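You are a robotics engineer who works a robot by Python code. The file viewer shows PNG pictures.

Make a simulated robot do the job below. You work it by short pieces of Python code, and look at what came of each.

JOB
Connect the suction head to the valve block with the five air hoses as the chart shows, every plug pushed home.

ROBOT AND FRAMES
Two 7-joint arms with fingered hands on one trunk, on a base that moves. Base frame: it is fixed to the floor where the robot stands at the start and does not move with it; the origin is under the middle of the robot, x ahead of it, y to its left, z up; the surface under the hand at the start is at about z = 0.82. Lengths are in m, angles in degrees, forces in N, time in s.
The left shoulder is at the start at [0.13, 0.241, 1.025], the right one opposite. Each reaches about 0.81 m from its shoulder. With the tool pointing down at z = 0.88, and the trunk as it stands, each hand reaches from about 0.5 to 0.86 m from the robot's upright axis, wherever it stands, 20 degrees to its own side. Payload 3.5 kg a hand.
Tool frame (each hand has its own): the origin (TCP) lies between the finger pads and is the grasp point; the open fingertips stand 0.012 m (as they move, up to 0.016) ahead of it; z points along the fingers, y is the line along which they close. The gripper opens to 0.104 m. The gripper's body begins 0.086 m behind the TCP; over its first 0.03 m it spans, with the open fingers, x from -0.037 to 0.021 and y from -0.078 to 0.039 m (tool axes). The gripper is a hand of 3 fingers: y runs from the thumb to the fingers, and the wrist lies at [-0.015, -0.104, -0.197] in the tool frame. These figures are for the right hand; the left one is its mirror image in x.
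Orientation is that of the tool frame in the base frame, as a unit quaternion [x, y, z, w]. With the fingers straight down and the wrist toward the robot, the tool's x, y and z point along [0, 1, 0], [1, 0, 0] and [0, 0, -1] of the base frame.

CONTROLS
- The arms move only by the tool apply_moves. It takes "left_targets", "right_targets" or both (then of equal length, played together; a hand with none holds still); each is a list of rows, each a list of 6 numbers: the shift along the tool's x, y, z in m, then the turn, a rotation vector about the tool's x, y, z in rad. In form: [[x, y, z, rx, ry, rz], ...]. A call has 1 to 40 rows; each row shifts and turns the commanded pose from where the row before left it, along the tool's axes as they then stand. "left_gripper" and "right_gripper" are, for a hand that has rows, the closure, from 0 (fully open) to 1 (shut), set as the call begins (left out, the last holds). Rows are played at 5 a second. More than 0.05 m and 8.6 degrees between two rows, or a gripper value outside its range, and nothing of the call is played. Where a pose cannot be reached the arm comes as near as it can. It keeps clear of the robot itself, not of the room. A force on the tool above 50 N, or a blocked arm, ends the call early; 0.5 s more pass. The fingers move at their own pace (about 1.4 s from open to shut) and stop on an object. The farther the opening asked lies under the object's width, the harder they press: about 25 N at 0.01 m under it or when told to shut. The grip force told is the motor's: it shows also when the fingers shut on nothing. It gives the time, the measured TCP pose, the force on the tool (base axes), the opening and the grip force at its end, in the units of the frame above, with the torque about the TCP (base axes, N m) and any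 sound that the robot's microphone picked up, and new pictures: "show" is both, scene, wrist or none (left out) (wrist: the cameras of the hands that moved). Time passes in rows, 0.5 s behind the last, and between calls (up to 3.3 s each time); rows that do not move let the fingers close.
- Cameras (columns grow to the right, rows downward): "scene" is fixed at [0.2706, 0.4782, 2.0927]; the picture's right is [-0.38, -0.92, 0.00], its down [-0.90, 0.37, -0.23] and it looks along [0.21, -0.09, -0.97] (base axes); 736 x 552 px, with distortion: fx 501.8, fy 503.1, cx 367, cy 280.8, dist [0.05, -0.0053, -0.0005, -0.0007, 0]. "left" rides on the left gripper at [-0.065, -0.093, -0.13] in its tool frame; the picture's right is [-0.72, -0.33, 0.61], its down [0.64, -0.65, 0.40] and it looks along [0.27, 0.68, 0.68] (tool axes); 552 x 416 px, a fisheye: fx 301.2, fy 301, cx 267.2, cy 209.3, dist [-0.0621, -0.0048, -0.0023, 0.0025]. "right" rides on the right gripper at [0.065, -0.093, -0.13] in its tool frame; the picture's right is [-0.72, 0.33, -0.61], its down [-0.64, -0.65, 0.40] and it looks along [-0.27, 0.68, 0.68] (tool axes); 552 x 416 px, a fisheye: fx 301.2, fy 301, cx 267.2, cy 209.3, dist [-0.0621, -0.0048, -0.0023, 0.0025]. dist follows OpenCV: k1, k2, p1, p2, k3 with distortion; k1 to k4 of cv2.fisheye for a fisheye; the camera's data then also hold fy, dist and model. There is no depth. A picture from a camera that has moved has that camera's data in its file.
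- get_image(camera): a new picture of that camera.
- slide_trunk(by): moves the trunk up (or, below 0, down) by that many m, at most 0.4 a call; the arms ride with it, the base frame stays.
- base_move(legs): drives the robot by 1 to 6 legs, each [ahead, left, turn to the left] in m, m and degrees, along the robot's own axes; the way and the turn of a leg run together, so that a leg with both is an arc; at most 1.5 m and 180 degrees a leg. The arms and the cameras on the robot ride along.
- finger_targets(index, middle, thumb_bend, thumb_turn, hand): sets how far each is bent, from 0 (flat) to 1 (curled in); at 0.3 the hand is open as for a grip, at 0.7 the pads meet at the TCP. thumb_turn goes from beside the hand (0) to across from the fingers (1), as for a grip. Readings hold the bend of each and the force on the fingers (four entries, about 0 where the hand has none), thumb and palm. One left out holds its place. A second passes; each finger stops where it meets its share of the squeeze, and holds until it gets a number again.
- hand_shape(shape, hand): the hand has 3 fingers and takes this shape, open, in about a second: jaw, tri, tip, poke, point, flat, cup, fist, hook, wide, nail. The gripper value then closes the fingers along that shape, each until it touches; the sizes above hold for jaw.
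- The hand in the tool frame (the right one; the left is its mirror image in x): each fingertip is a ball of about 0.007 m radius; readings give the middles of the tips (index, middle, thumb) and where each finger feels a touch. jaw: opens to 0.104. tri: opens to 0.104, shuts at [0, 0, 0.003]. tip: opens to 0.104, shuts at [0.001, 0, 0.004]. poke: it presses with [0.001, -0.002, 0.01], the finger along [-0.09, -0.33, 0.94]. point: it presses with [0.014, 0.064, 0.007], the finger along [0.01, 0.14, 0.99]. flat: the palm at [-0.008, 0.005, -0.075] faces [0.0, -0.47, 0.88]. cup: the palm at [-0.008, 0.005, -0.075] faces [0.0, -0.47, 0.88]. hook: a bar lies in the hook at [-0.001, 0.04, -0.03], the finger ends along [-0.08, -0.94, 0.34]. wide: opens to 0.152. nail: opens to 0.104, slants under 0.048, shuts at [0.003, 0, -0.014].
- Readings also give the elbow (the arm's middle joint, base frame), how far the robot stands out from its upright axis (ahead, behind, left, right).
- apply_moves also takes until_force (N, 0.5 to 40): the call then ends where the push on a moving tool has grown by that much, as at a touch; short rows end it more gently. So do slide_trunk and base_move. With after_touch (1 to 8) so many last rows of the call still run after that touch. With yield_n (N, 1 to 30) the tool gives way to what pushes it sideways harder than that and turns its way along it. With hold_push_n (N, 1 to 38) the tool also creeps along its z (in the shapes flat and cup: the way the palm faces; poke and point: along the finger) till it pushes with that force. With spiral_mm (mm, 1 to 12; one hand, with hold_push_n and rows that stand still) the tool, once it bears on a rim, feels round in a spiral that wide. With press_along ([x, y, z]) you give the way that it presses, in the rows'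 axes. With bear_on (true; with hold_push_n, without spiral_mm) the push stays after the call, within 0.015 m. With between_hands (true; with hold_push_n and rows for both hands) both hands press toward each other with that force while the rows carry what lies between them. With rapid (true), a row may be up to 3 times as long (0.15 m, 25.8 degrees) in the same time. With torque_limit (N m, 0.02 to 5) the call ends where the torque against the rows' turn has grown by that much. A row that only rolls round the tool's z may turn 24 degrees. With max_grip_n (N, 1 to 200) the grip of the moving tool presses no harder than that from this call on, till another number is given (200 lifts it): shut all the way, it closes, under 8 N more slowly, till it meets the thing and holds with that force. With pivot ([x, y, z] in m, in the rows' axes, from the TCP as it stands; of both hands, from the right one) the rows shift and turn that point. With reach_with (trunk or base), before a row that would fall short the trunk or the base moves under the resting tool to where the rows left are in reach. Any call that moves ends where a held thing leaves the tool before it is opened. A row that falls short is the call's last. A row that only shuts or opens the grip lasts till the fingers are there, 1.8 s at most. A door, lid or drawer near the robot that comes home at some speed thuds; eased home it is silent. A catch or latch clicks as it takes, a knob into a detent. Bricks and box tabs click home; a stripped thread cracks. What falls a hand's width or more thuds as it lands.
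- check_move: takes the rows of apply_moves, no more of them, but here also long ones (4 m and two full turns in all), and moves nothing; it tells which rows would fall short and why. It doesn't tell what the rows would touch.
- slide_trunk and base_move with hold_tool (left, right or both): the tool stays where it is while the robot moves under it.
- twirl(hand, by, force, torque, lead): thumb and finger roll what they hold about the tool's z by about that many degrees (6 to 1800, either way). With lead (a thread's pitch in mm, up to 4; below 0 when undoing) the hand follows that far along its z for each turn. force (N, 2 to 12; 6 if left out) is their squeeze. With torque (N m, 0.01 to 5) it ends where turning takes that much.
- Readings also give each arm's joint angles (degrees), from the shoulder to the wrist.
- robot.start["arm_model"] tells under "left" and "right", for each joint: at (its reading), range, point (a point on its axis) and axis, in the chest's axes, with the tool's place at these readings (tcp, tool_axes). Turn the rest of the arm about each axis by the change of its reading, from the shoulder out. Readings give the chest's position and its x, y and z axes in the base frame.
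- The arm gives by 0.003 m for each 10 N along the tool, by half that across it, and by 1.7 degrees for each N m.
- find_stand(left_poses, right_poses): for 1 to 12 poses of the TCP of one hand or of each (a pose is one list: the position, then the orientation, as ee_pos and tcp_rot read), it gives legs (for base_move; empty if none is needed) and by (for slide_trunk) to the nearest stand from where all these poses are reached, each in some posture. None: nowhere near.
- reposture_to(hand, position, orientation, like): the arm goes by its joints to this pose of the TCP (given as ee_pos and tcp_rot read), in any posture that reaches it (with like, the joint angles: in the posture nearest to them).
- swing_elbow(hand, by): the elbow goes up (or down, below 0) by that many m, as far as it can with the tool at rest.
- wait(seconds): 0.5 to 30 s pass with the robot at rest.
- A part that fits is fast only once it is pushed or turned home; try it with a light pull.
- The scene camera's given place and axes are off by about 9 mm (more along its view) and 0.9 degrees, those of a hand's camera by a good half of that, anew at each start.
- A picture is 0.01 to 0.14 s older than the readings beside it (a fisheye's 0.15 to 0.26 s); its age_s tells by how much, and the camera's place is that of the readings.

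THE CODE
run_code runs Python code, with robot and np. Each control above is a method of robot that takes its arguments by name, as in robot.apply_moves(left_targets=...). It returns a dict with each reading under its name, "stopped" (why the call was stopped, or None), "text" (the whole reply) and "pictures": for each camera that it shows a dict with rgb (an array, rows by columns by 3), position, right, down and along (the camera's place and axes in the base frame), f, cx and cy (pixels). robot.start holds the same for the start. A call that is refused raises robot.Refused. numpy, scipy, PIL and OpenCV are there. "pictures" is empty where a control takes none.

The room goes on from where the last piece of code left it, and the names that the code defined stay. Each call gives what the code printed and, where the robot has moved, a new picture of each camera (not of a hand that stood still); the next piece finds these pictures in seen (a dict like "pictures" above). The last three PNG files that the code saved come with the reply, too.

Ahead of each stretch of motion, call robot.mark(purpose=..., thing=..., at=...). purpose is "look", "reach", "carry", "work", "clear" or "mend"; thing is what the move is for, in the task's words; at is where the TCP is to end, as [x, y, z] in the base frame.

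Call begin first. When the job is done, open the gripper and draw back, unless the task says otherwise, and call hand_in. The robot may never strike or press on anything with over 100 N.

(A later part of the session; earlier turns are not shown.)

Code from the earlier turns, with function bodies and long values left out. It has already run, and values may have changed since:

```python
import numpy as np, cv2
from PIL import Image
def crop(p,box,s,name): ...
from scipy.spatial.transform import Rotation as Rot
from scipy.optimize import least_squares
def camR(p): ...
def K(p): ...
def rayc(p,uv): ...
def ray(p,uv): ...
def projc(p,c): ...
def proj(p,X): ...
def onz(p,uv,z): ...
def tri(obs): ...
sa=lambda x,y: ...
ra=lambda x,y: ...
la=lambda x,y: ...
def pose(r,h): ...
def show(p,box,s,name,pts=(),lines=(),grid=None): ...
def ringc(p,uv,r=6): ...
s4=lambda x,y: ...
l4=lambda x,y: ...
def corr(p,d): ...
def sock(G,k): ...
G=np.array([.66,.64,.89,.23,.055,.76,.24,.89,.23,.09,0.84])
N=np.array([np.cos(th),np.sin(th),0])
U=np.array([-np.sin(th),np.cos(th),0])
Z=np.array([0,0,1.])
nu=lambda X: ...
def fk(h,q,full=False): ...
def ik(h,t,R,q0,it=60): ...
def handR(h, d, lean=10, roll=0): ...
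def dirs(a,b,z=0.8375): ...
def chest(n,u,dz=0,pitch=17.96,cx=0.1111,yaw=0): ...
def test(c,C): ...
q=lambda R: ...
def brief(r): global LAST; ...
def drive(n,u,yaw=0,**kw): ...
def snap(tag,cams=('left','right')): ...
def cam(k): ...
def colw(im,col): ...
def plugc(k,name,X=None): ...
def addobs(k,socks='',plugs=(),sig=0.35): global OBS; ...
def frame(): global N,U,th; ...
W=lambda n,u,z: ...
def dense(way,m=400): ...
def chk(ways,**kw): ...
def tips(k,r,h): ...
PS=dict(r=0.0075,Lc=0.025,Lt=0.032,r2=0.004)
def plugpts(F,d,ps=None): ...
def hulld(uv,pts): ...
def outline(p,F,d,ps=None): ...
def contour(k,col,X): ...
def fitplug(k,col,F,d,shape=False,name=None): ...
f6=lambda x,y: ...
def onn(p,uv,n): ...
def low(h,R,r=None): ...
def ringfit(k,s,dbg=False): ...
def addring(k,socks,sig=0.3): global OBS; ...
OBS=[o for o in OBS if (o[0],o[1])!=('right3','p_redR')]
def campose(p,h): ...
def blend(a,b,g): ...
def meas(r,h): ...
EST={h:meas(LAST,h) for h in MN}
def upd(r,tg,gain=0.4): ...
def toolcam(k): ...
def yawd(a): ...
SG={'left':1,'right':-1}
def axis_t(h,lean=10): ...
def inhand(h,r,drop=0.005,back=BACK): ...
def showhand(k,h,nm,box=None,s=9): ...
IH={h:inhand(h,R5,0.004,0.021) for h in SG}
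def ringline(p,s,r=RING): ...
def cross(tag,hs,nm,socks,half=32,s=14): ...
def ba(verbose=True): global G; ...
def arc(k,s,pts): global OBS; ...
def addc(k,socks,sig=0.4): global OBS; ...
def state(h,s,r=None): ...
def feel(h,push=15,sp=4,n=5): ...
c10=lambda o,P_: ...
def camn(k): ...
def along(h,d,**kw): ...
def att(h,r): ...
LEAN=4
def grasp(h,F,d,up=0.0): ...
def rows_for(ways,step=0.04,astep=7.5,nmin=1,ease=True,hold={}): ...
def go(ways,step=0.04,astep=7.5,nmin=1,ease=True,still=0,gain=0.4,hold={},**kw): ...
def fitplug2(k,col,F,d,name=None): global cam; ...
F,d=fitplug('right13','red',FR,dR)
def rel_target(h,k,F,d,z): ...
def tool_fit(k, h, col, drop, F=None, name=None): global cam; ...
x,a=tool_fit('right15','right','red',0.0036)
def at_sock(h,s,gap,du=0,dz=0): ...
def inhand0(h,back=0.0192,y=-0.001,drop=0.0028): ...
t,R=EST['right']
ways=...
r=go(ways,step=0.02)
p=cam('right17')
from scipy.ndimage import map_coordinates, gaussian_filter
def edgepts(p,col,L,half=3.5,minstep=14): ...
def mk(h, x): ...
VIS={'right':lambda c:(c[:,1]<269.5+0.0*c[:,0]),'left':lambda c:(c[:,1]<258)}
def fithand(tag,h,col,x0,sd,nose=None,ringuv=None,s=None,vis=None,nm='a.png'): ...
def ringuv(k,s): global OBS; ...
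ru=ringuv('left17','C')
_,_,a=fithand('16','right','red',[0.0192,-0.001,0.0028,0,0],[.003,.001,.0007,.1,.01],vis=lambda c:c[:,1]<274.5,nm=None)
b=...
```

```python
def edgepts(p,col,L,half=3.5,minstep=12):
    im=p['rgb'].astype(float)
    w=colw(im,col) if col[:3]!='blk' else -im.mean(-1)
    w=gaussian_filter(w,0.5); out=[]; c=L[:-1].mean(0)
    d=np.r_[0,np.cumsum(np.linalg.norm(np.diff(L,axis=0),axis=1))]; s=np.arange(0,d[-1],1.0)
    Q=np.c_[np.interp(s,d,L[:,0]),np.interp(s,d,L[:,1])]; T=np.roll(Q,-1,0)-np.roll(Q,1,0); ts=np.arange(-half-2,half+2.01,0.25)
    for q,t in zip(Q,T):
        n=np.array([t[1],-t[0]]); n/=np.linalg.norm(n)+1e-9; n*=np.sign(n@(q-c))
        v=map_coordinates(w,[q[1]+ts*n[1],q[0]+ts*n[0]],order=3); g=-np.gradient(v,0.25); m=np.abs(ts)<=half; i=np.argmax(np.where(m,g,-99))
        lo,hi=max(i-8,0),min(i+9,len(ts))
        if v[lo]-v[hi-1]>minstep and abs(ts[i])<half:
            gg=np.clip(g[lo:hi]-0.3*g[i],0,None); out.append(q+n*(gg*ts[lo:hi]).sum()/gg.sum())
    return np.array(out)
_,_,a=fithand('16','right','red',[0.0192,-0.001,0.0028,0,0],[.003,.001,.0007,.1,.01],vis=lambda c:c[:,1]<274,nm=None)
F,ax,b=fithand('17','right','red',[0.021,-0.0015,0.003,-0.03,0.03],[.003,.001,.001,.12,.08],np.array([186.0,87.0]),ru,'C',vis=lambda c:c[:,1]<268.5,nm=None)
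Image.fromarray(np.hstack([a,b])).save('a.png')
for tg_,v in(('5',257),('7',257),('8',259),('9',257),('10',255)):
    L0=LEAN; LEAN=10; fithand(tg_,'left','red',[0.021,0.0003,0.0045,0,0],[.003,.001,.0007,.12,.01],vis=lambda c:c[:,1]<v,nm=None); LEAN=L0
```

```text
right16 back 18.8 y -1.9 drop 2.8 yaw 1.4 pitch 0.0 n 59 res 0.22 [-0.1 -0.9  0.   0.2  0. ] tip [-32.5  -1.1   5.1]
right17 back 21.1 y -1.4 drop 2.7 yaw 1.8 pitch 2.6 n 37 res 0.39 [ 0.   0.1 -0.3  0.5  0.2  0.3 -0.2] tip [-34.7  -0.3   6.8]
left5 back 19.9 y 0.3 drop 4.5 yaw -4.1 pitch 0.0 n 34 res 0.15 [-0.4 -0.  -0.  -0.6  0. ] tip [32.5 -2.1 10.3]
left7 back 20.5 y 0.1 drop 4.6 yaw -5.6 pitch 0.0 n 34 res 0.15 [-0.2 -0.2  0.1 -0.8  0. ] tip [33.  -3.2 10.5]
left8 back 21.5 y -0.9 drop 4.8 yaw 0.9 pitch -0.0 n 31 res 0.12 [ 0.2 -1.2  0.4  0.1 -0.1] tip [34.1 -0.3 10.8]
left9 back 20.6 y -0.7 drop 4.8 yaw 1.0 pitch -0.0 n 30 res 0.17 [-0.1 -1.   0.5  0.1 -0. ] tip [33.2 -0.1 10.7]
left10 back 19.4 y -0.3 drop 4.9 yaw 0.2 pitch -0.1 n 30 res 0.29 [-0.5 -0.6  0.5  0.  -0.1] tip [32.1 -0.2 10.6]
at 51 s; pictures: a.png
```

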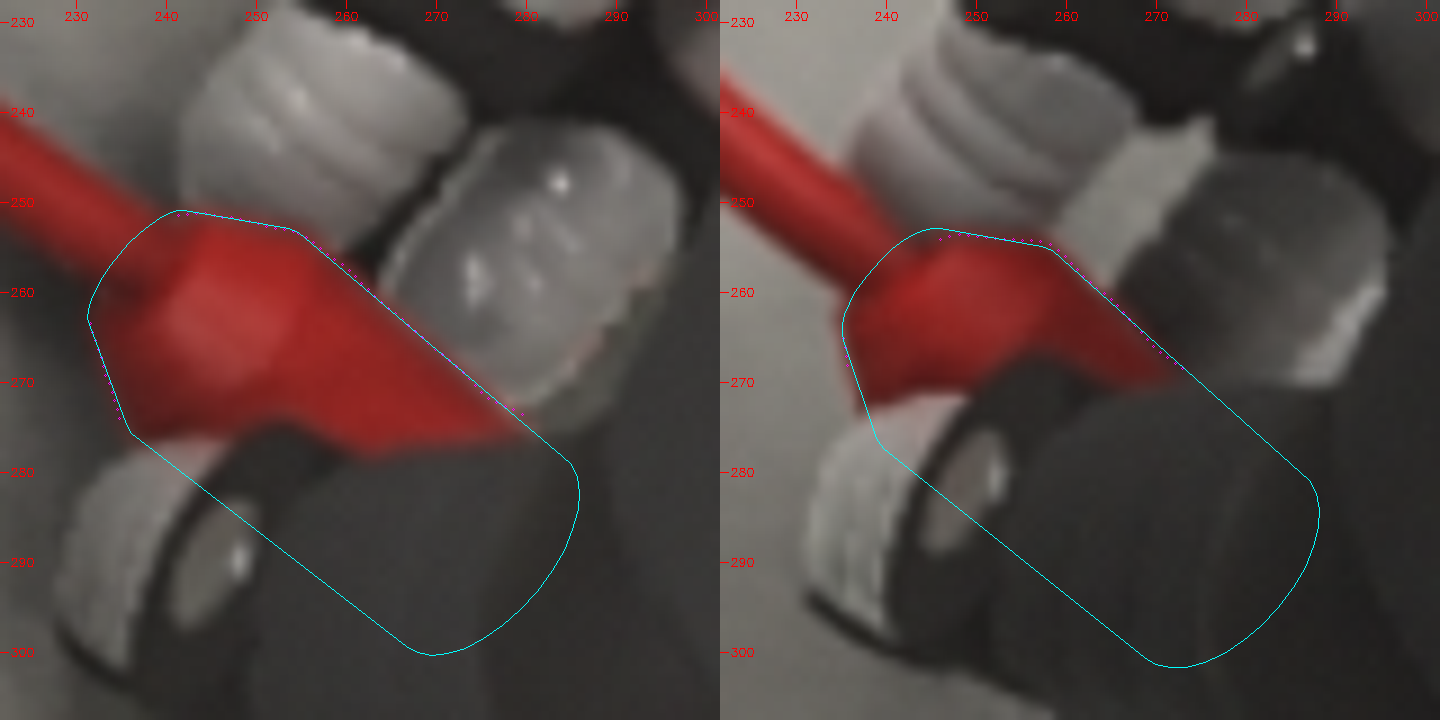

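```python
IH['right']=mk('right',[0.0211,-0.0014,0.0028,np.radians(0.5),np.radians(2.6)])
def enter(h,s,du=0,dz=0):
    robot.mark(purpose='work',thing='plug into port '+s,at=at_sock(h,s,0.0)[0].tolist())
    r=go({h:[at_sock(h,s,0.0195,du,dz),at_sock(h,s,0.0165,du,dz),at_sock(h,s,0.005,du,dz)]},step=0.0022,astep=1.2,ease=False,until_force=5)
    state(h,s); return r
r=enter('right','C'); snap('18'); R18=r
cross('18',['right'],'a.png',dict(left='1',right='C'),24,14)
showhand('right18','right','b.png',(222,228,322,328),7)
```

```text
t 53.0 stopped: stopped in row 6 (right hand): the force on the tool changed by as much as was asked; the commanded pose now lies on the row's line, as far along as the tool got | base [0.0587, 0.2708, 13.3] trunk [-0.127, 0.627]
  left nuz [0.7417 0.5864 0.927 ] F [-0.3 -0.   0.7] w 0.0372 g 0.0 q [-53, 129, 76, 63, 135, -82, -84] elb [0.45 0.71 1.09]
  right nuz [0.7641 0.0528 0.8737] F [-3.7  1.   0.3] w 0.0055 g 21.2 q [109, 40, -82, 68, 118, -75, -65] elb [ 0.5  -0.16  1.03]
  > right joints allow a turn about the tool's z of: [230.0, -50.0]
  > stopped in row 6 (right hand): the force on the tool changed by as much as was asked; the commanded pose now lies on the row's line, as far along as the tool got
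  est right [0.7641 0.0535 0.873 ]
   right front - socket (mm) [-16.9   2.1   0.5] F [-3.7  1.   0.3] M [-0.01  0.03  0.05] tips [[0.0024, 0.0097, 0.0042], [-0.0108, 0.011, 0.0035], [-0.0007, -0.0133, 0.0021]] [16.6, 8.8, 0.0, 0.0, 19.5, 0.1]
at 53 s; pictures: scene, right, a.png, b.png
```

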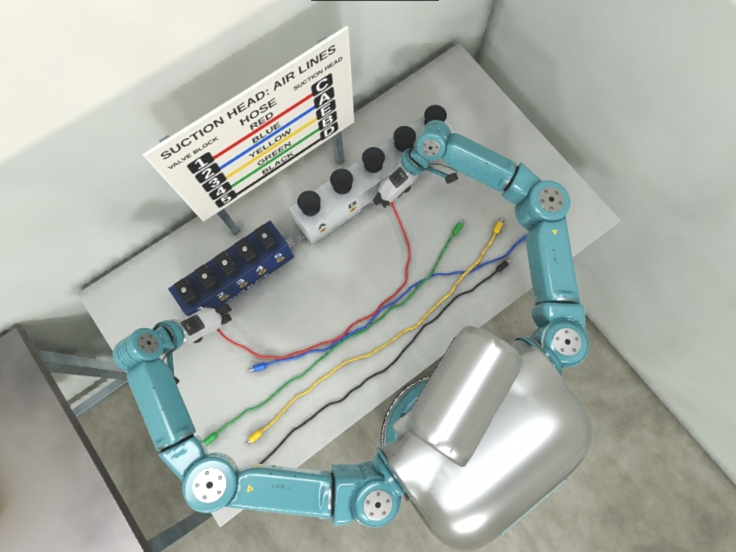

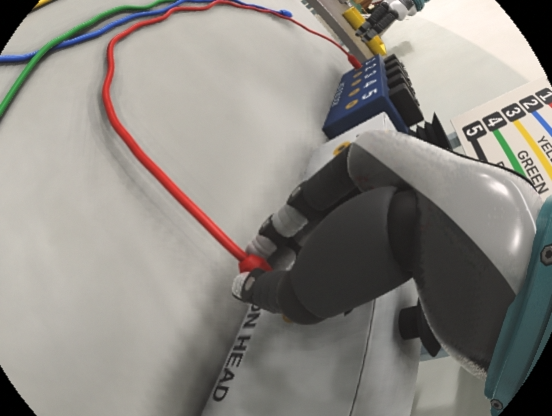

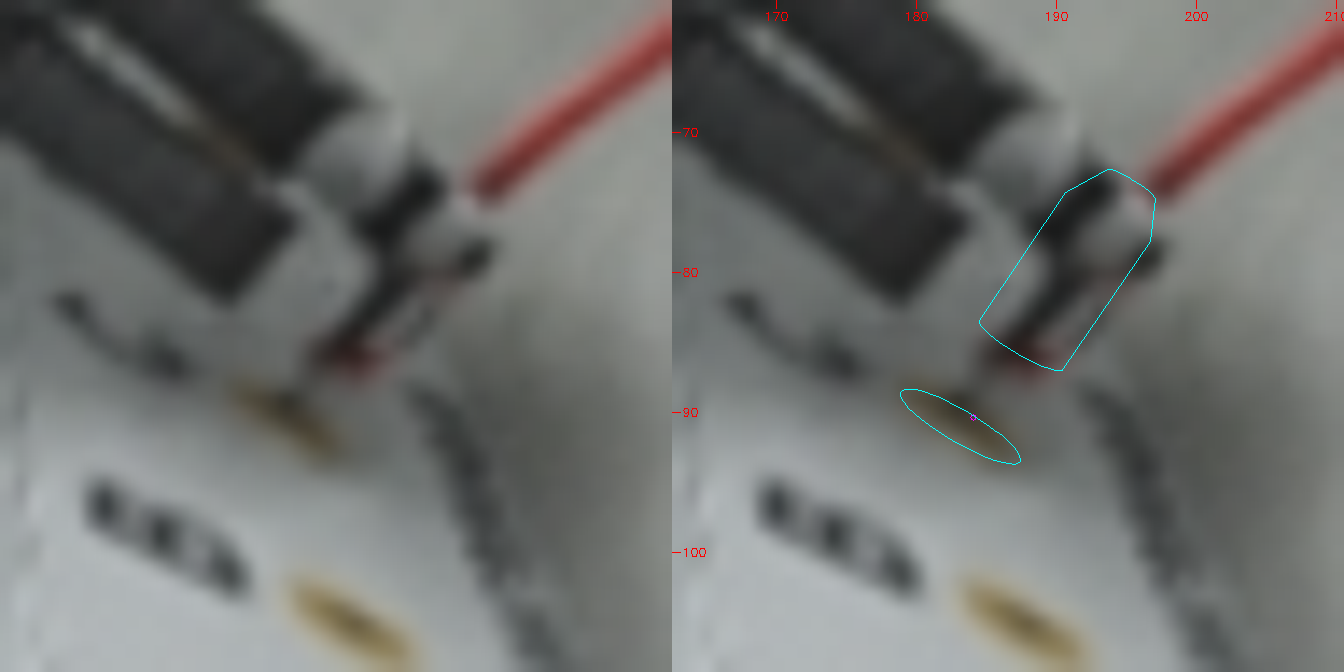

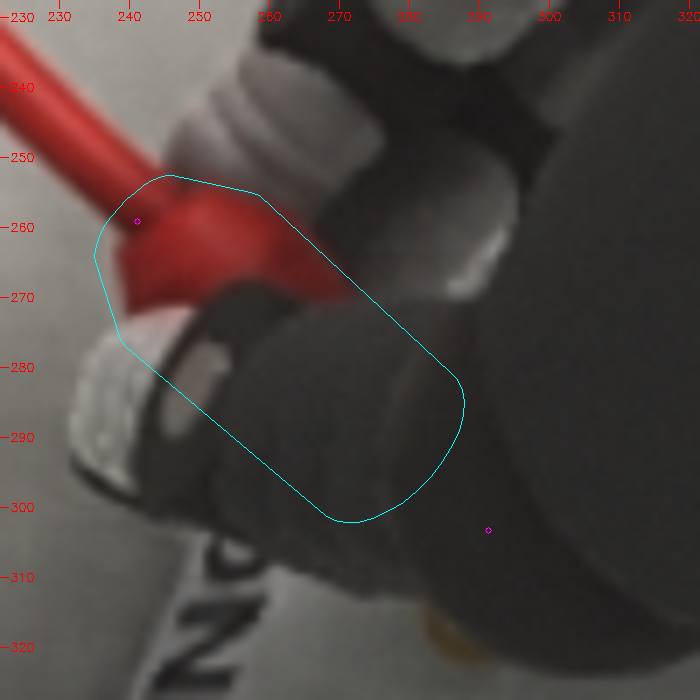

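```python
ru=ringuv('left18','C'); print(ru)
F,ax,b=fithand('18','right','red',[0.0225,-0.0015,0.003,-0.03,0.0],[.003,.001,.001,.12,.08],vis=lambda c:c[:,1]<268.5,nm=None)
p=cam('right18'); a=show(p,(265,285,325,345),12,None,[],[ringline(p,'C')],grid=5)
Image.fromarray(np.hstack([b,a])).save('a.png')
show(cam('left18'),(172,70,204,102),30,'b.png',[ru],grid=2)
print(R18['text'])
```

```text
left18 C [-0.1 -0.3]
[183.0456  90.6141]
right18 back 23.0 y -1.1 drop 2.4 yaw -6.7 pitch 0.9 n 34 res 0.17 [ 0.2  0.4 -0.6 -0.7  0.2] tip [-36.4  -5.4   5.5]
time: 53.0
left_ee_pos: [0.591, 0.738, 0.927]
left_tcp_rot: [0.991, 0.108, 0.083, -0.011]
left_wrist_force: [-0.3, -0.1, 0.7]
left_moment: [-0.01, 0.04, -0.02]
left_width: 0.0372
left_grasp_force: 0.0
left_shape: jaw
left_bend: [0.55, 0.55, 0.56, 1.0]
left_finger forces: [0.0, 0.0, 0.0, 0.1, 0.1, 0.0]
left_fingertips: [[-0.0062, 0.0259, 0.0036], [0.0099, 0.027, 0.004], [0.0004, -0.0282, 0.0035]]
left_joint angles: [-53.3, 128.6, 76.3, 63.0, 134.8, -81.6, -83.8]
left_elbow: [0.2755, 0.7945, 1.0879]
right_ee_pos: [0.7327, 0.2231, 0.8737]
right_tcp_rot: [-0.11, 0.992, 0.007, 0.055]
right_wrist_force: [-3.8, 0.1, 0.3]
right_moment: [-0.02, 0.03, 0.05]
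right_width: 0.0055
right_grasp_force: 21.2
right_shape: jaw
right_bend: [0.67, 0.68, 0.67, 1.0]
right_finger forces: [16.6, 8.8, 0.0, 0.0, 19.5, 0.1]
right_fingertips: [[0.0024, 0.0097, 0.0042], [-0.0108, 0.011, 0.0035], [-0.0007, -0.0133, 0.0021]]
right_touch: [[0.0014, 0.0083, 0.005], [-0.0102, 0.0073, 0.0037], [-0.0014, -0.008, 0.0042]]
right_joint angles: [108.6, 40.0, -82.4, 68.3, 117.9, -75.1, -65.3]
right_elbow: [0.521, -0.0446, 1.0327]
right joints allow a turn about the tool's z of: [230.0, -50.0]
trunk travel left (down, up): [-0.127, 0.627]
robot x, y, heading: [0.0587, 0.2708, 13.3]
stands out: [0.689, 0.24, 0.526, 0.478]
chest position: [0.1662, 0.2978, 1.0323]
chest axes: [[0.927, 0.2173, -0.3056], [-0.2283, 0.9736, -0.0002], [0.2975, 0.07, 0.9521]]
stopped in row 6 (right hand): the force on the tool changed by as much as was asked; the commanded pose now lies on the row's line, as far along as the tool got
at 53 s; pictures: a.png, b.png
```

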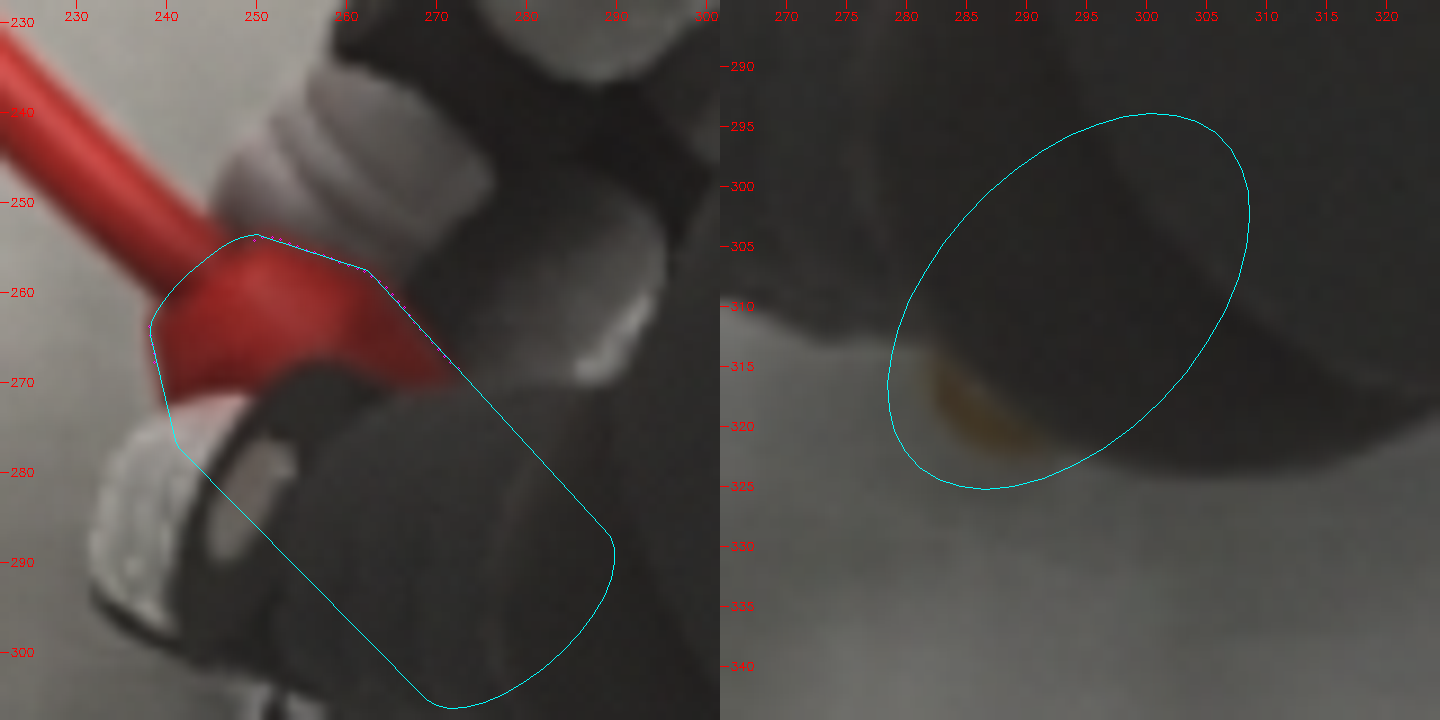

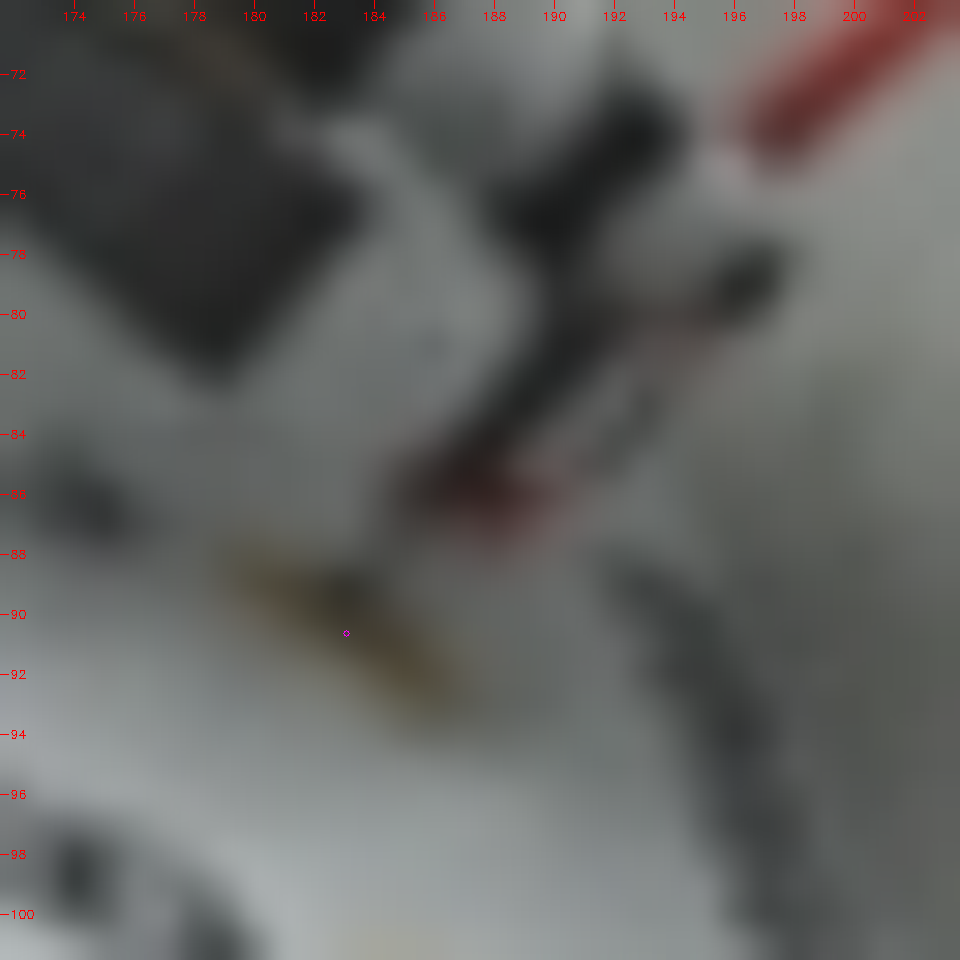

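```python
c12=lambda o,P_:[((x+.5)/12+o[0]-.5,(y+.5)/12+o[1]-.5) for x,y in P_]
arc('right18','C',c12((265,285),[(931-720,365),(931-720,395),(942-720,425),(968-720,449),(1005-720,459),(1040-720,453)]))
ruv=OBS[-1][2]
def offset(h,tag,F,ax,ruv,dz):
    # ring's place in the tool frame from its pixel, given the nose is dz above the hole; returns nose - hole in n,u,z
    p=toolcam(h+tag); R=EST[h][1]; tip=F+0.015*ax; d=R@ray(p,ruv); c=R@p['position']; T=R@tip
    X=c+d*(T[2]-dz-c[2])/d[2]; return nu(T-X)
for dz in(0,0.001): print(offset('right','18',F,ax,ruv,dz)*1000)
IH['right']=(F,ax); t,R=EST['right']; print('by EST',nu(t+R@(F+0.015*ax)-sock(G,'C'))*1000)
```

```text
right18 C [ 2.9117 -2.0176] [-0.4 -0.   0.2  0.2  0.1 -0.4]
[-1.0049 -3.3665  0.    ]
[-1.9549 -4.0879  1.    ]
by EST [-0.3874 -2.2855  1.9069]
at 53 s; pictures: none, as the robot has not moved
```

```python
def retry(h,s,du,dz,dyaw,dpitch=0):
    t,R=EST[h]; F,a=IH[h]; piv=t+R@(F+0.015*a); Q=Rot.from_rotvec(np.radians(dyaw)*Z+np.radians(dpitch)*U).as_matrix()
    t1=piv+Q@(t-piv)+du*U+dz*Z; R1=Q@R
    robot.mark(purpose='mend',thing='plug into port '+s,at=(t1+0.008*N).tolist())
    go({h:[(t-0.003*N,R),(t1-0.003*N,R1)]},step=0.003,astep=2.5,ease=False,gain=0.15)
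    r=go({h:[(t1+0.011*N,R1)]},step=0.002,ease=False,until_force=5); state(h,s); return r
r=retry('right','C',0.0037,-0.0007,5); snap('19'); R19=r
cross('19',['right'],'a.png',dict(left='1',right='C'),24,14)
F,ax,b=fithand('19','right','red',[0.0225,-0.0015,0.003,-0.06,0.0],[.003,.001,.001,.12,.08],vis=lambda c:c[:,1]<268.5,nm=None)
p=cam('right19'); a=show(p,(255,280,315,340),12,None,[],[ringline(p,'C')],grid=5)
Image.fromarray(np.hstack([b,a])).save('b.png')
```

```text
t 53.9 stopped: None | base [0.0587, 0.2707, 13.3] trunk [-0.127, 0.627]
  left nuz [0.742  0.5863 0.9268] F [ 0.4 -1.  -0.9] w 0.0372 g 0.0 q [-53, 129, 76, 63, 135, -82, -84] elb [0.45 0.71 1.09]
  right nuz [0.7627 0.0525 0.8722] F [-0.5 -0.3 -1.1] w 0.0046 g 17.9 q [108, 39, -81, 66, 119, -78, -70] elb [ 0.5  -0.15  1.03]
  > right joints allow a turn about the tool's z of: [240.0, -40.0]
  err right [ 1.  -1.5 -0.3] [ 0.04 -0.12 -0.46] ff [10.6, 7.1, 0.0, 0.1, 19.2, 0.0]
t 55.3 stopped: stopped in row 4 (right hand): the force on the tool changed by as much as was asked; the commanded pose now lies on the row's line, as far along as the tool got | base [0.0587, 0.2708, 13.3] trunk [-0.127, 0.627]
  left nuz [0.7419 0.5862 0.9269] F [ 1.1 -0.5  0.5] w 0.0372 g 0.1 q [-53, 129, 76, 63, 135, -82, -84] elb [0.45 0.71 1.09]
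  right nuz [0.7643 0.0518 0.8736] F [-1.1  0.1  0.8] w 0.0041 g 24.1 q [108, 38, -81, 65, 119, -79, -71] elb [ 0.51 -0.15  1.03]
  > right joints allow a turn about the tool's z of: [230.0, -40.0]
  > stopped in row 4 (right hand): the force on the tool changed by as much as was asked; the commanded pose now lies on the row's line, as far along as the tool got
  est right [0.7644 0.0516 0.8723]
   right front - socket (mm) [-14.8  -0.5   0.8] F [-1.1  0.1  0.8] M [-0.   -0.02  0.02] tips [[0.0065, 0.0093, 0.0044], [-0.0108, 0.011, 0.0035], [0.0005, -0.0127, 0.0024]] [14.8, 9.6, 0.1, 0.0, 24.6, 0.0]
right19 back 22.4 y -1.5 drop 2.8 yaw -1.5 pitch 0.5 n 33 res 0.2 [-0.  -0.  -0.2  0.3  0.1] tip [-36.1  -2.5   5.7]
at 56 s; pictures: scene, right, a.png, b.png
```

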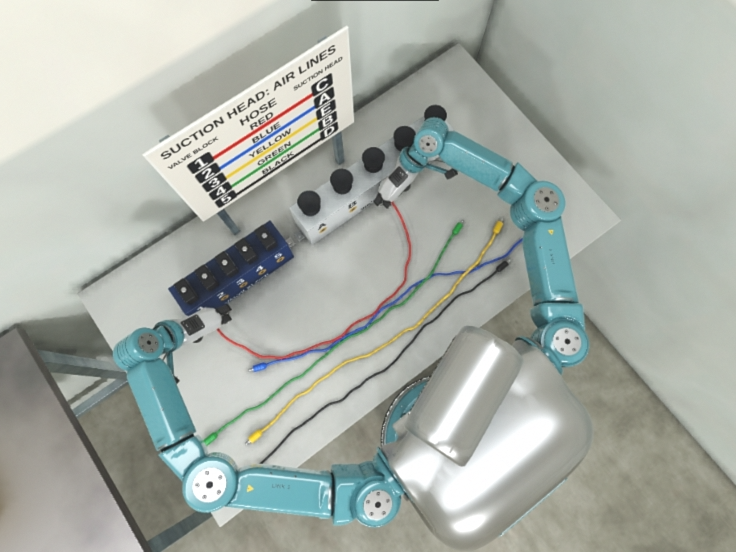

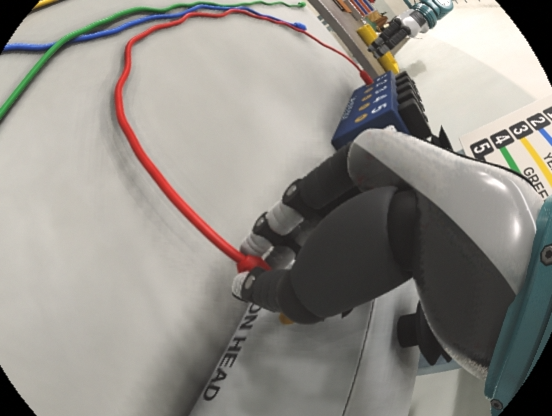

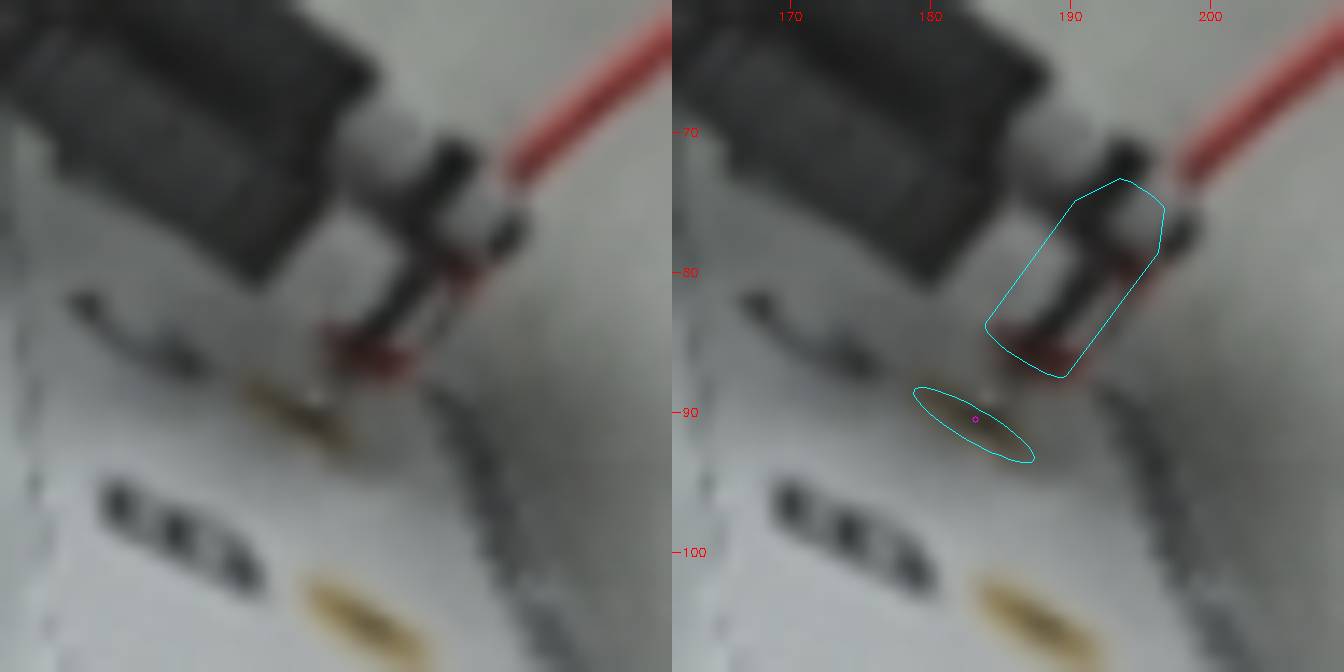

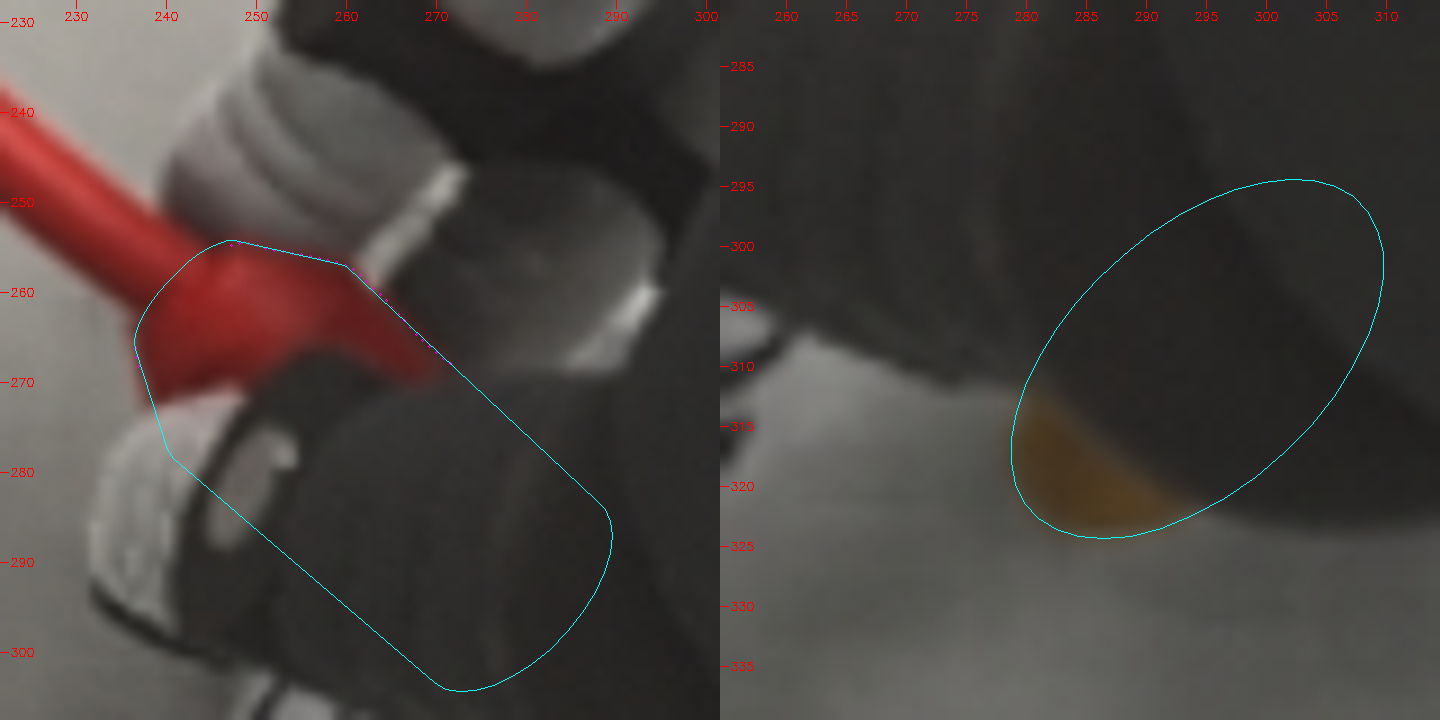

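```python
arc('right19','C',c12((255,280),[(1027-720,385),(1012-720,425),(1012-720,470),(1030-720,512),(1070-720,537),(1120-720,540),(1170-720,525)]))
ruv=OBS[-1][2]
for dz in(-0.001,0,0.001): print(offset('right','19',F,ax,ruv,dz)*1000)
IH['right']=(F,ax); t,R=EST['right']; print('by EST',nu(t+R@(F+0.015*ax)-sock(G,'C'))*1000, att('right',R19))
ru=ringuv('left19','C'); show(cam('left19'),(172,70,204,102),30,'b.png',[ru],grid=2)
print(R19['right_touch'],R19['right_bend'])
```

```text
right19 C [-0.4022  0.5695] [-0.   0.1 -0.1 -0.1  0.   0.1 -0. ]
[ 0.748   2.8429 -1.    ]
[-0.1339  2.0733 -0.    ]
[-1.0159  1.3038  1.    ]
by EST [-0.2838  1.7342  1.054 ] [-0.05  3.61  4.2 ]
left19 C [-0.1 -0.5]
[[0.0053, 0.0071, 0.0051], [-0.0096, 0.0064, 0.0053], [-0.0015, -0.0076, 0.0042]] [0.67, 0.67, 0.67, 1.0]
at 56 s; pictures: b.png
```

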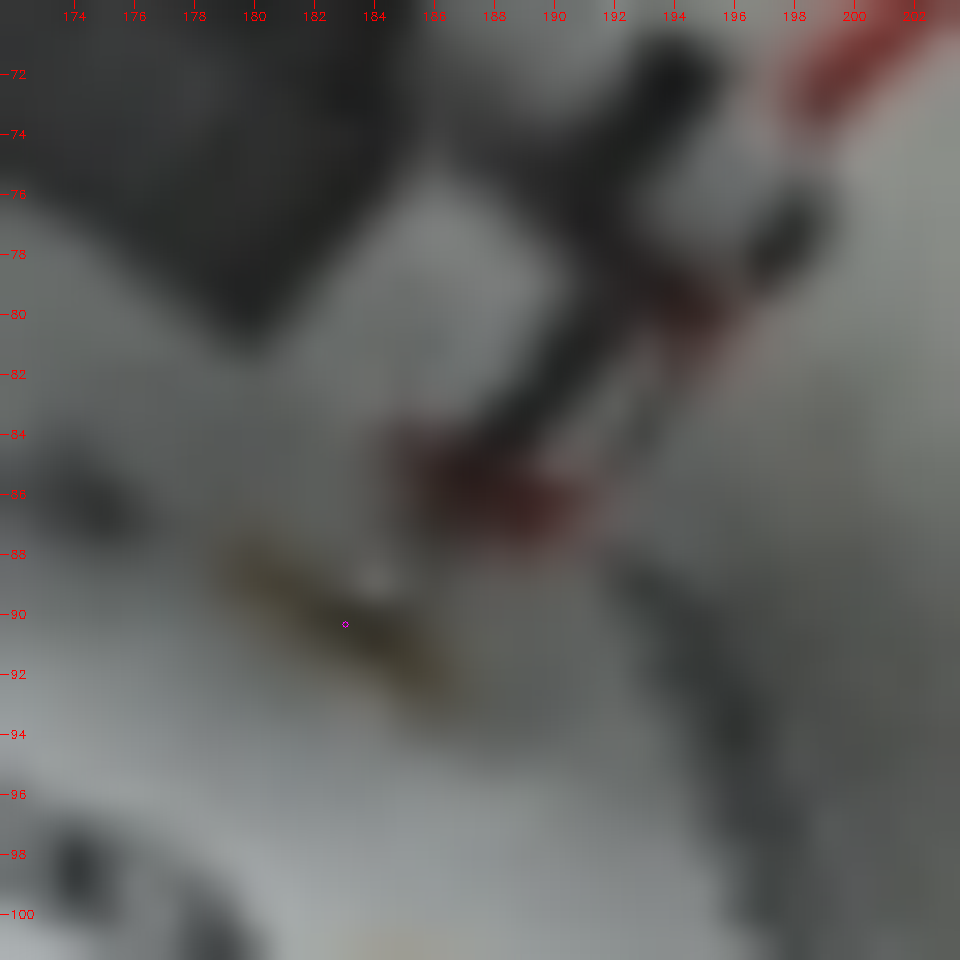

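```python
def shift(h,du,dz,dyaw=0,dn=0,dpitch=0):
    t,R=EST[h]; F,a=IH[h]; piv=t+R@(F+0.015*a); Q=Rot.from_rotvec(np.radians(dyaw)*Z+np.radians(dpitch)*U).as_matrix()
    return piv+Q@(t-piv)+du*U+dz*Z+dn*N,Q@R
t,R=EST['right']
robot.mark(purpose='mend',thing='red plug into port C',at=(t+0.008*N).tolist())
r=go({'right':[(t-0.002*N,R),shift('right',-0.0028,0.0013,-2.5,-0.002)]},step=0.003,astep=2.5,ease=False,gain=0.15,max_grip_n=10); R20=r
snap('20'); print(r['right_fingertips'],r['right_touch'])
F,ax,b=fithand('20','right','red',[0.0225,-0.0015,0.003,-0.03,0.0],[.003,.001,.001,.12,.08],vis=lambda c:c[:,1]<268.5,nm=None)
p=cam('right20'); a=show(p,(255,280,315,340),12,None,[],[ringline(p,'C')],grid=5)
Image.fromarray(np.hstack([b,a])).save('a.png')
ru=ringuv('left20','C'); show(cam('left20'),(172,70,204,102),30,'b.png',[ru],grid=2)
```

```text
t 56.5 stopped: None | base [0.0587, 0.2707, 13.3] trunk [-0.127, 0.627]
  left nuz [0.742  0.5862 0.9268] F [ 0.8 -0.4  0.5] w 0.0372 g 0.1 q [-53, 129, 76, 63, 135, -82, -84] elb [0.45 0.71 1.09]
  right nuz [0.7636 0.0516 0.8744] F [ 0.4  0.3 -0.1] w 0.0033 g 7.6 q [108, 40, -81, 67, 118, -77, -68] elb [ 0.5  -0.16  1.03]
  > right joints allow a turn about the tool's z of: [230.0, -40.0]
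  err right [ 0.7  1.2 -0.2] [-0.    0.02  0.24] ff [5.8, 4.4, 0.0, 0.1, 10.5, 0.0]
[[0.0055, 0.0088, 0.0037], [-0.0108, 0.011, 0.0035], [-0.0002, -0.0138, 0.0042]] [[0.0064, 0.0058, 0.005], [-0.0105, 0.0061, 0.0048], [-0.0005, -0.0084, 0.0056]]
right20 back 22.6 y -2.0 drop 3.2 yaw -2.3 pitch 1.0 n 30 res 0.16 [ 0.  -0.5  0.2 -0.1  0.2] tip [-36.2  -3.5   6.4]
left20 C [ 0.  -0.5]
at 56 s; pictures: scene, a.png, b.png
```

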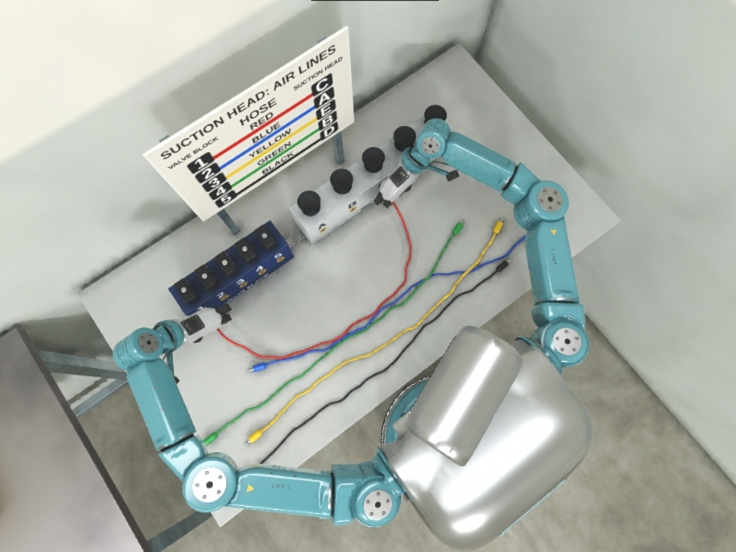

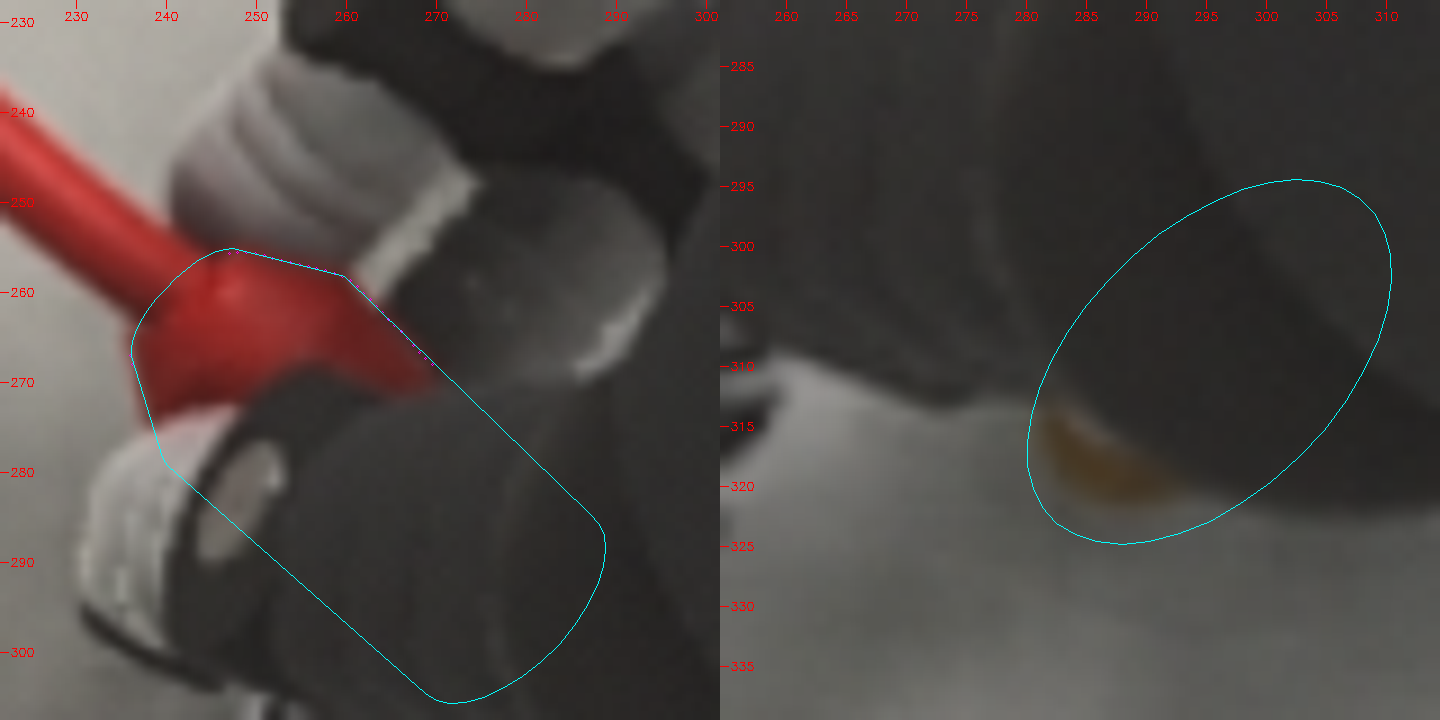

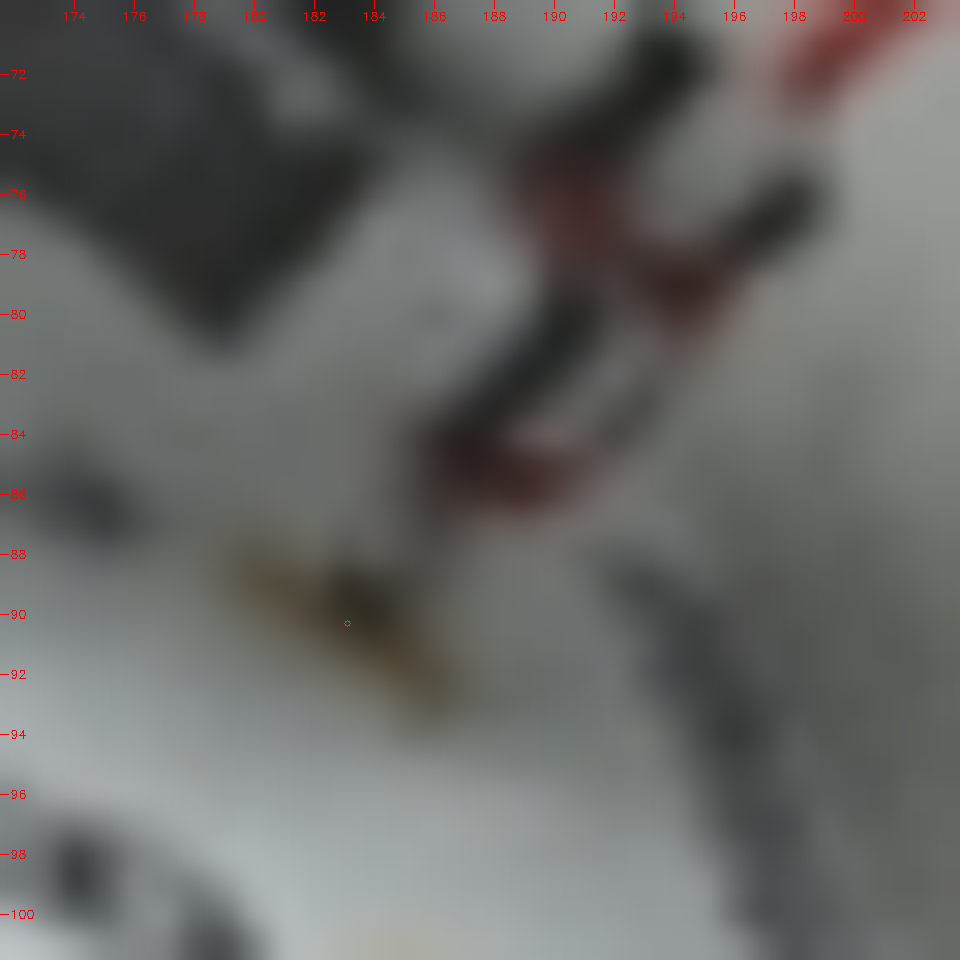

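```python
arc('right20','C',c12((255,280),[(1041-720,415),(1040-720,450),(1055-720,485),(1090-720,505),(1135-720,508),(1175-720,498)]))
ruv=OBS[-1][2]; o=offset('right','20',F,ax,ruv,-0.0004); print(o*1000)
IH['right']=(F,ax)
t1,R1=shift('right',-o[1]*0.9,0.0004)
robot.mark(purpose='work',thing='red plug into port C',at=(t1+0.012*N).tolist())
r=go({'right':[(t1,R1),(t1+0.002*N,R1),(t1+0.013*N,R1)]},step=0.0012,ease=False,until_force=4); state('right','C'); R21=r
snap('21')
F,ax,b=fithand('21','right','red',[0.0225,-0.0015,0.003,-0.03,0.0],[.003,.001,.001,.12,.08],vis=lambda c:c[:,1]<268.5,nm=None)
p=cam('right21'); a=show(p,(255,280,315,340),12,None,[],[ringline(p,'C')],grid=5)
Image.fromarray(np.hstack([b,a])).save('a.png')
ru=ringuv('left21','C'); show(cam('left21'),(172,70,204,102),30,'b.png',[ru],grid=2)
```

```text
right20 C [ 0.4058 -2.4576] [-0.4  0.   0.3  0.1 -0.1 -0.3]
[-0.7012 -1.5924 -0.4   ]
t 58.2 stopped: stopped in row 6 (right hand): the force on the tool changed by as much as was asked; the commanded pose now lies on the row's line, as far along as the tool got | base [0.0587, 0.2708, 13.3] trunk [-0.127, 0.627]
  left nuz [0.7418 0.5863 0.927 ] F [0.1 0.3 0.1] w 0.0372 g 0.1 q [-53, 129, 76, 63, 135, -82, -84] elb [0.45 0.71 1.09]
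  right nuz [0.7628 0.0533 0.8745] F [-2.4  0.2  0.5] w 0.0032 g 9.8 q [108, 39, -81, 66, 118, -77, -68] elb [ 0.51 -0.15  1.03]
  > right joints allow a turn about the tool's z of: [230.0, -40.0]
  > stopped in row 6 (right hand): the force on the tool changed by as much as was asked; the commanded pose now lies on the row's line, as far along as the tool got
  est right [0.7633 0.0532 0.8735]
   right front - socket (mm) [-16.1   1.1   1.2] F [-2.4  0.2  0.5] M [0.   0.02 0.02] tips [[0.0067, 0.0097, 0.0047], [-0.0119, 0.0099, 0.0041], [-0.0008, -0.0138, 0.003]] [7.9, 5.0, 0.0, 0.0, 12.0, 0.0]
right21 back 22.6 y -2.0 drop 3.3 yaw -3.6 pitch 1.0 n 30 res 0.13 [ 0.  -0.5  0.3 -0.3  0.2] tip [-36.1  -4.3   6.5]
left21 C [-0.1 -0.4]
at 58 s; pictures: scene, a.png, b.png
```

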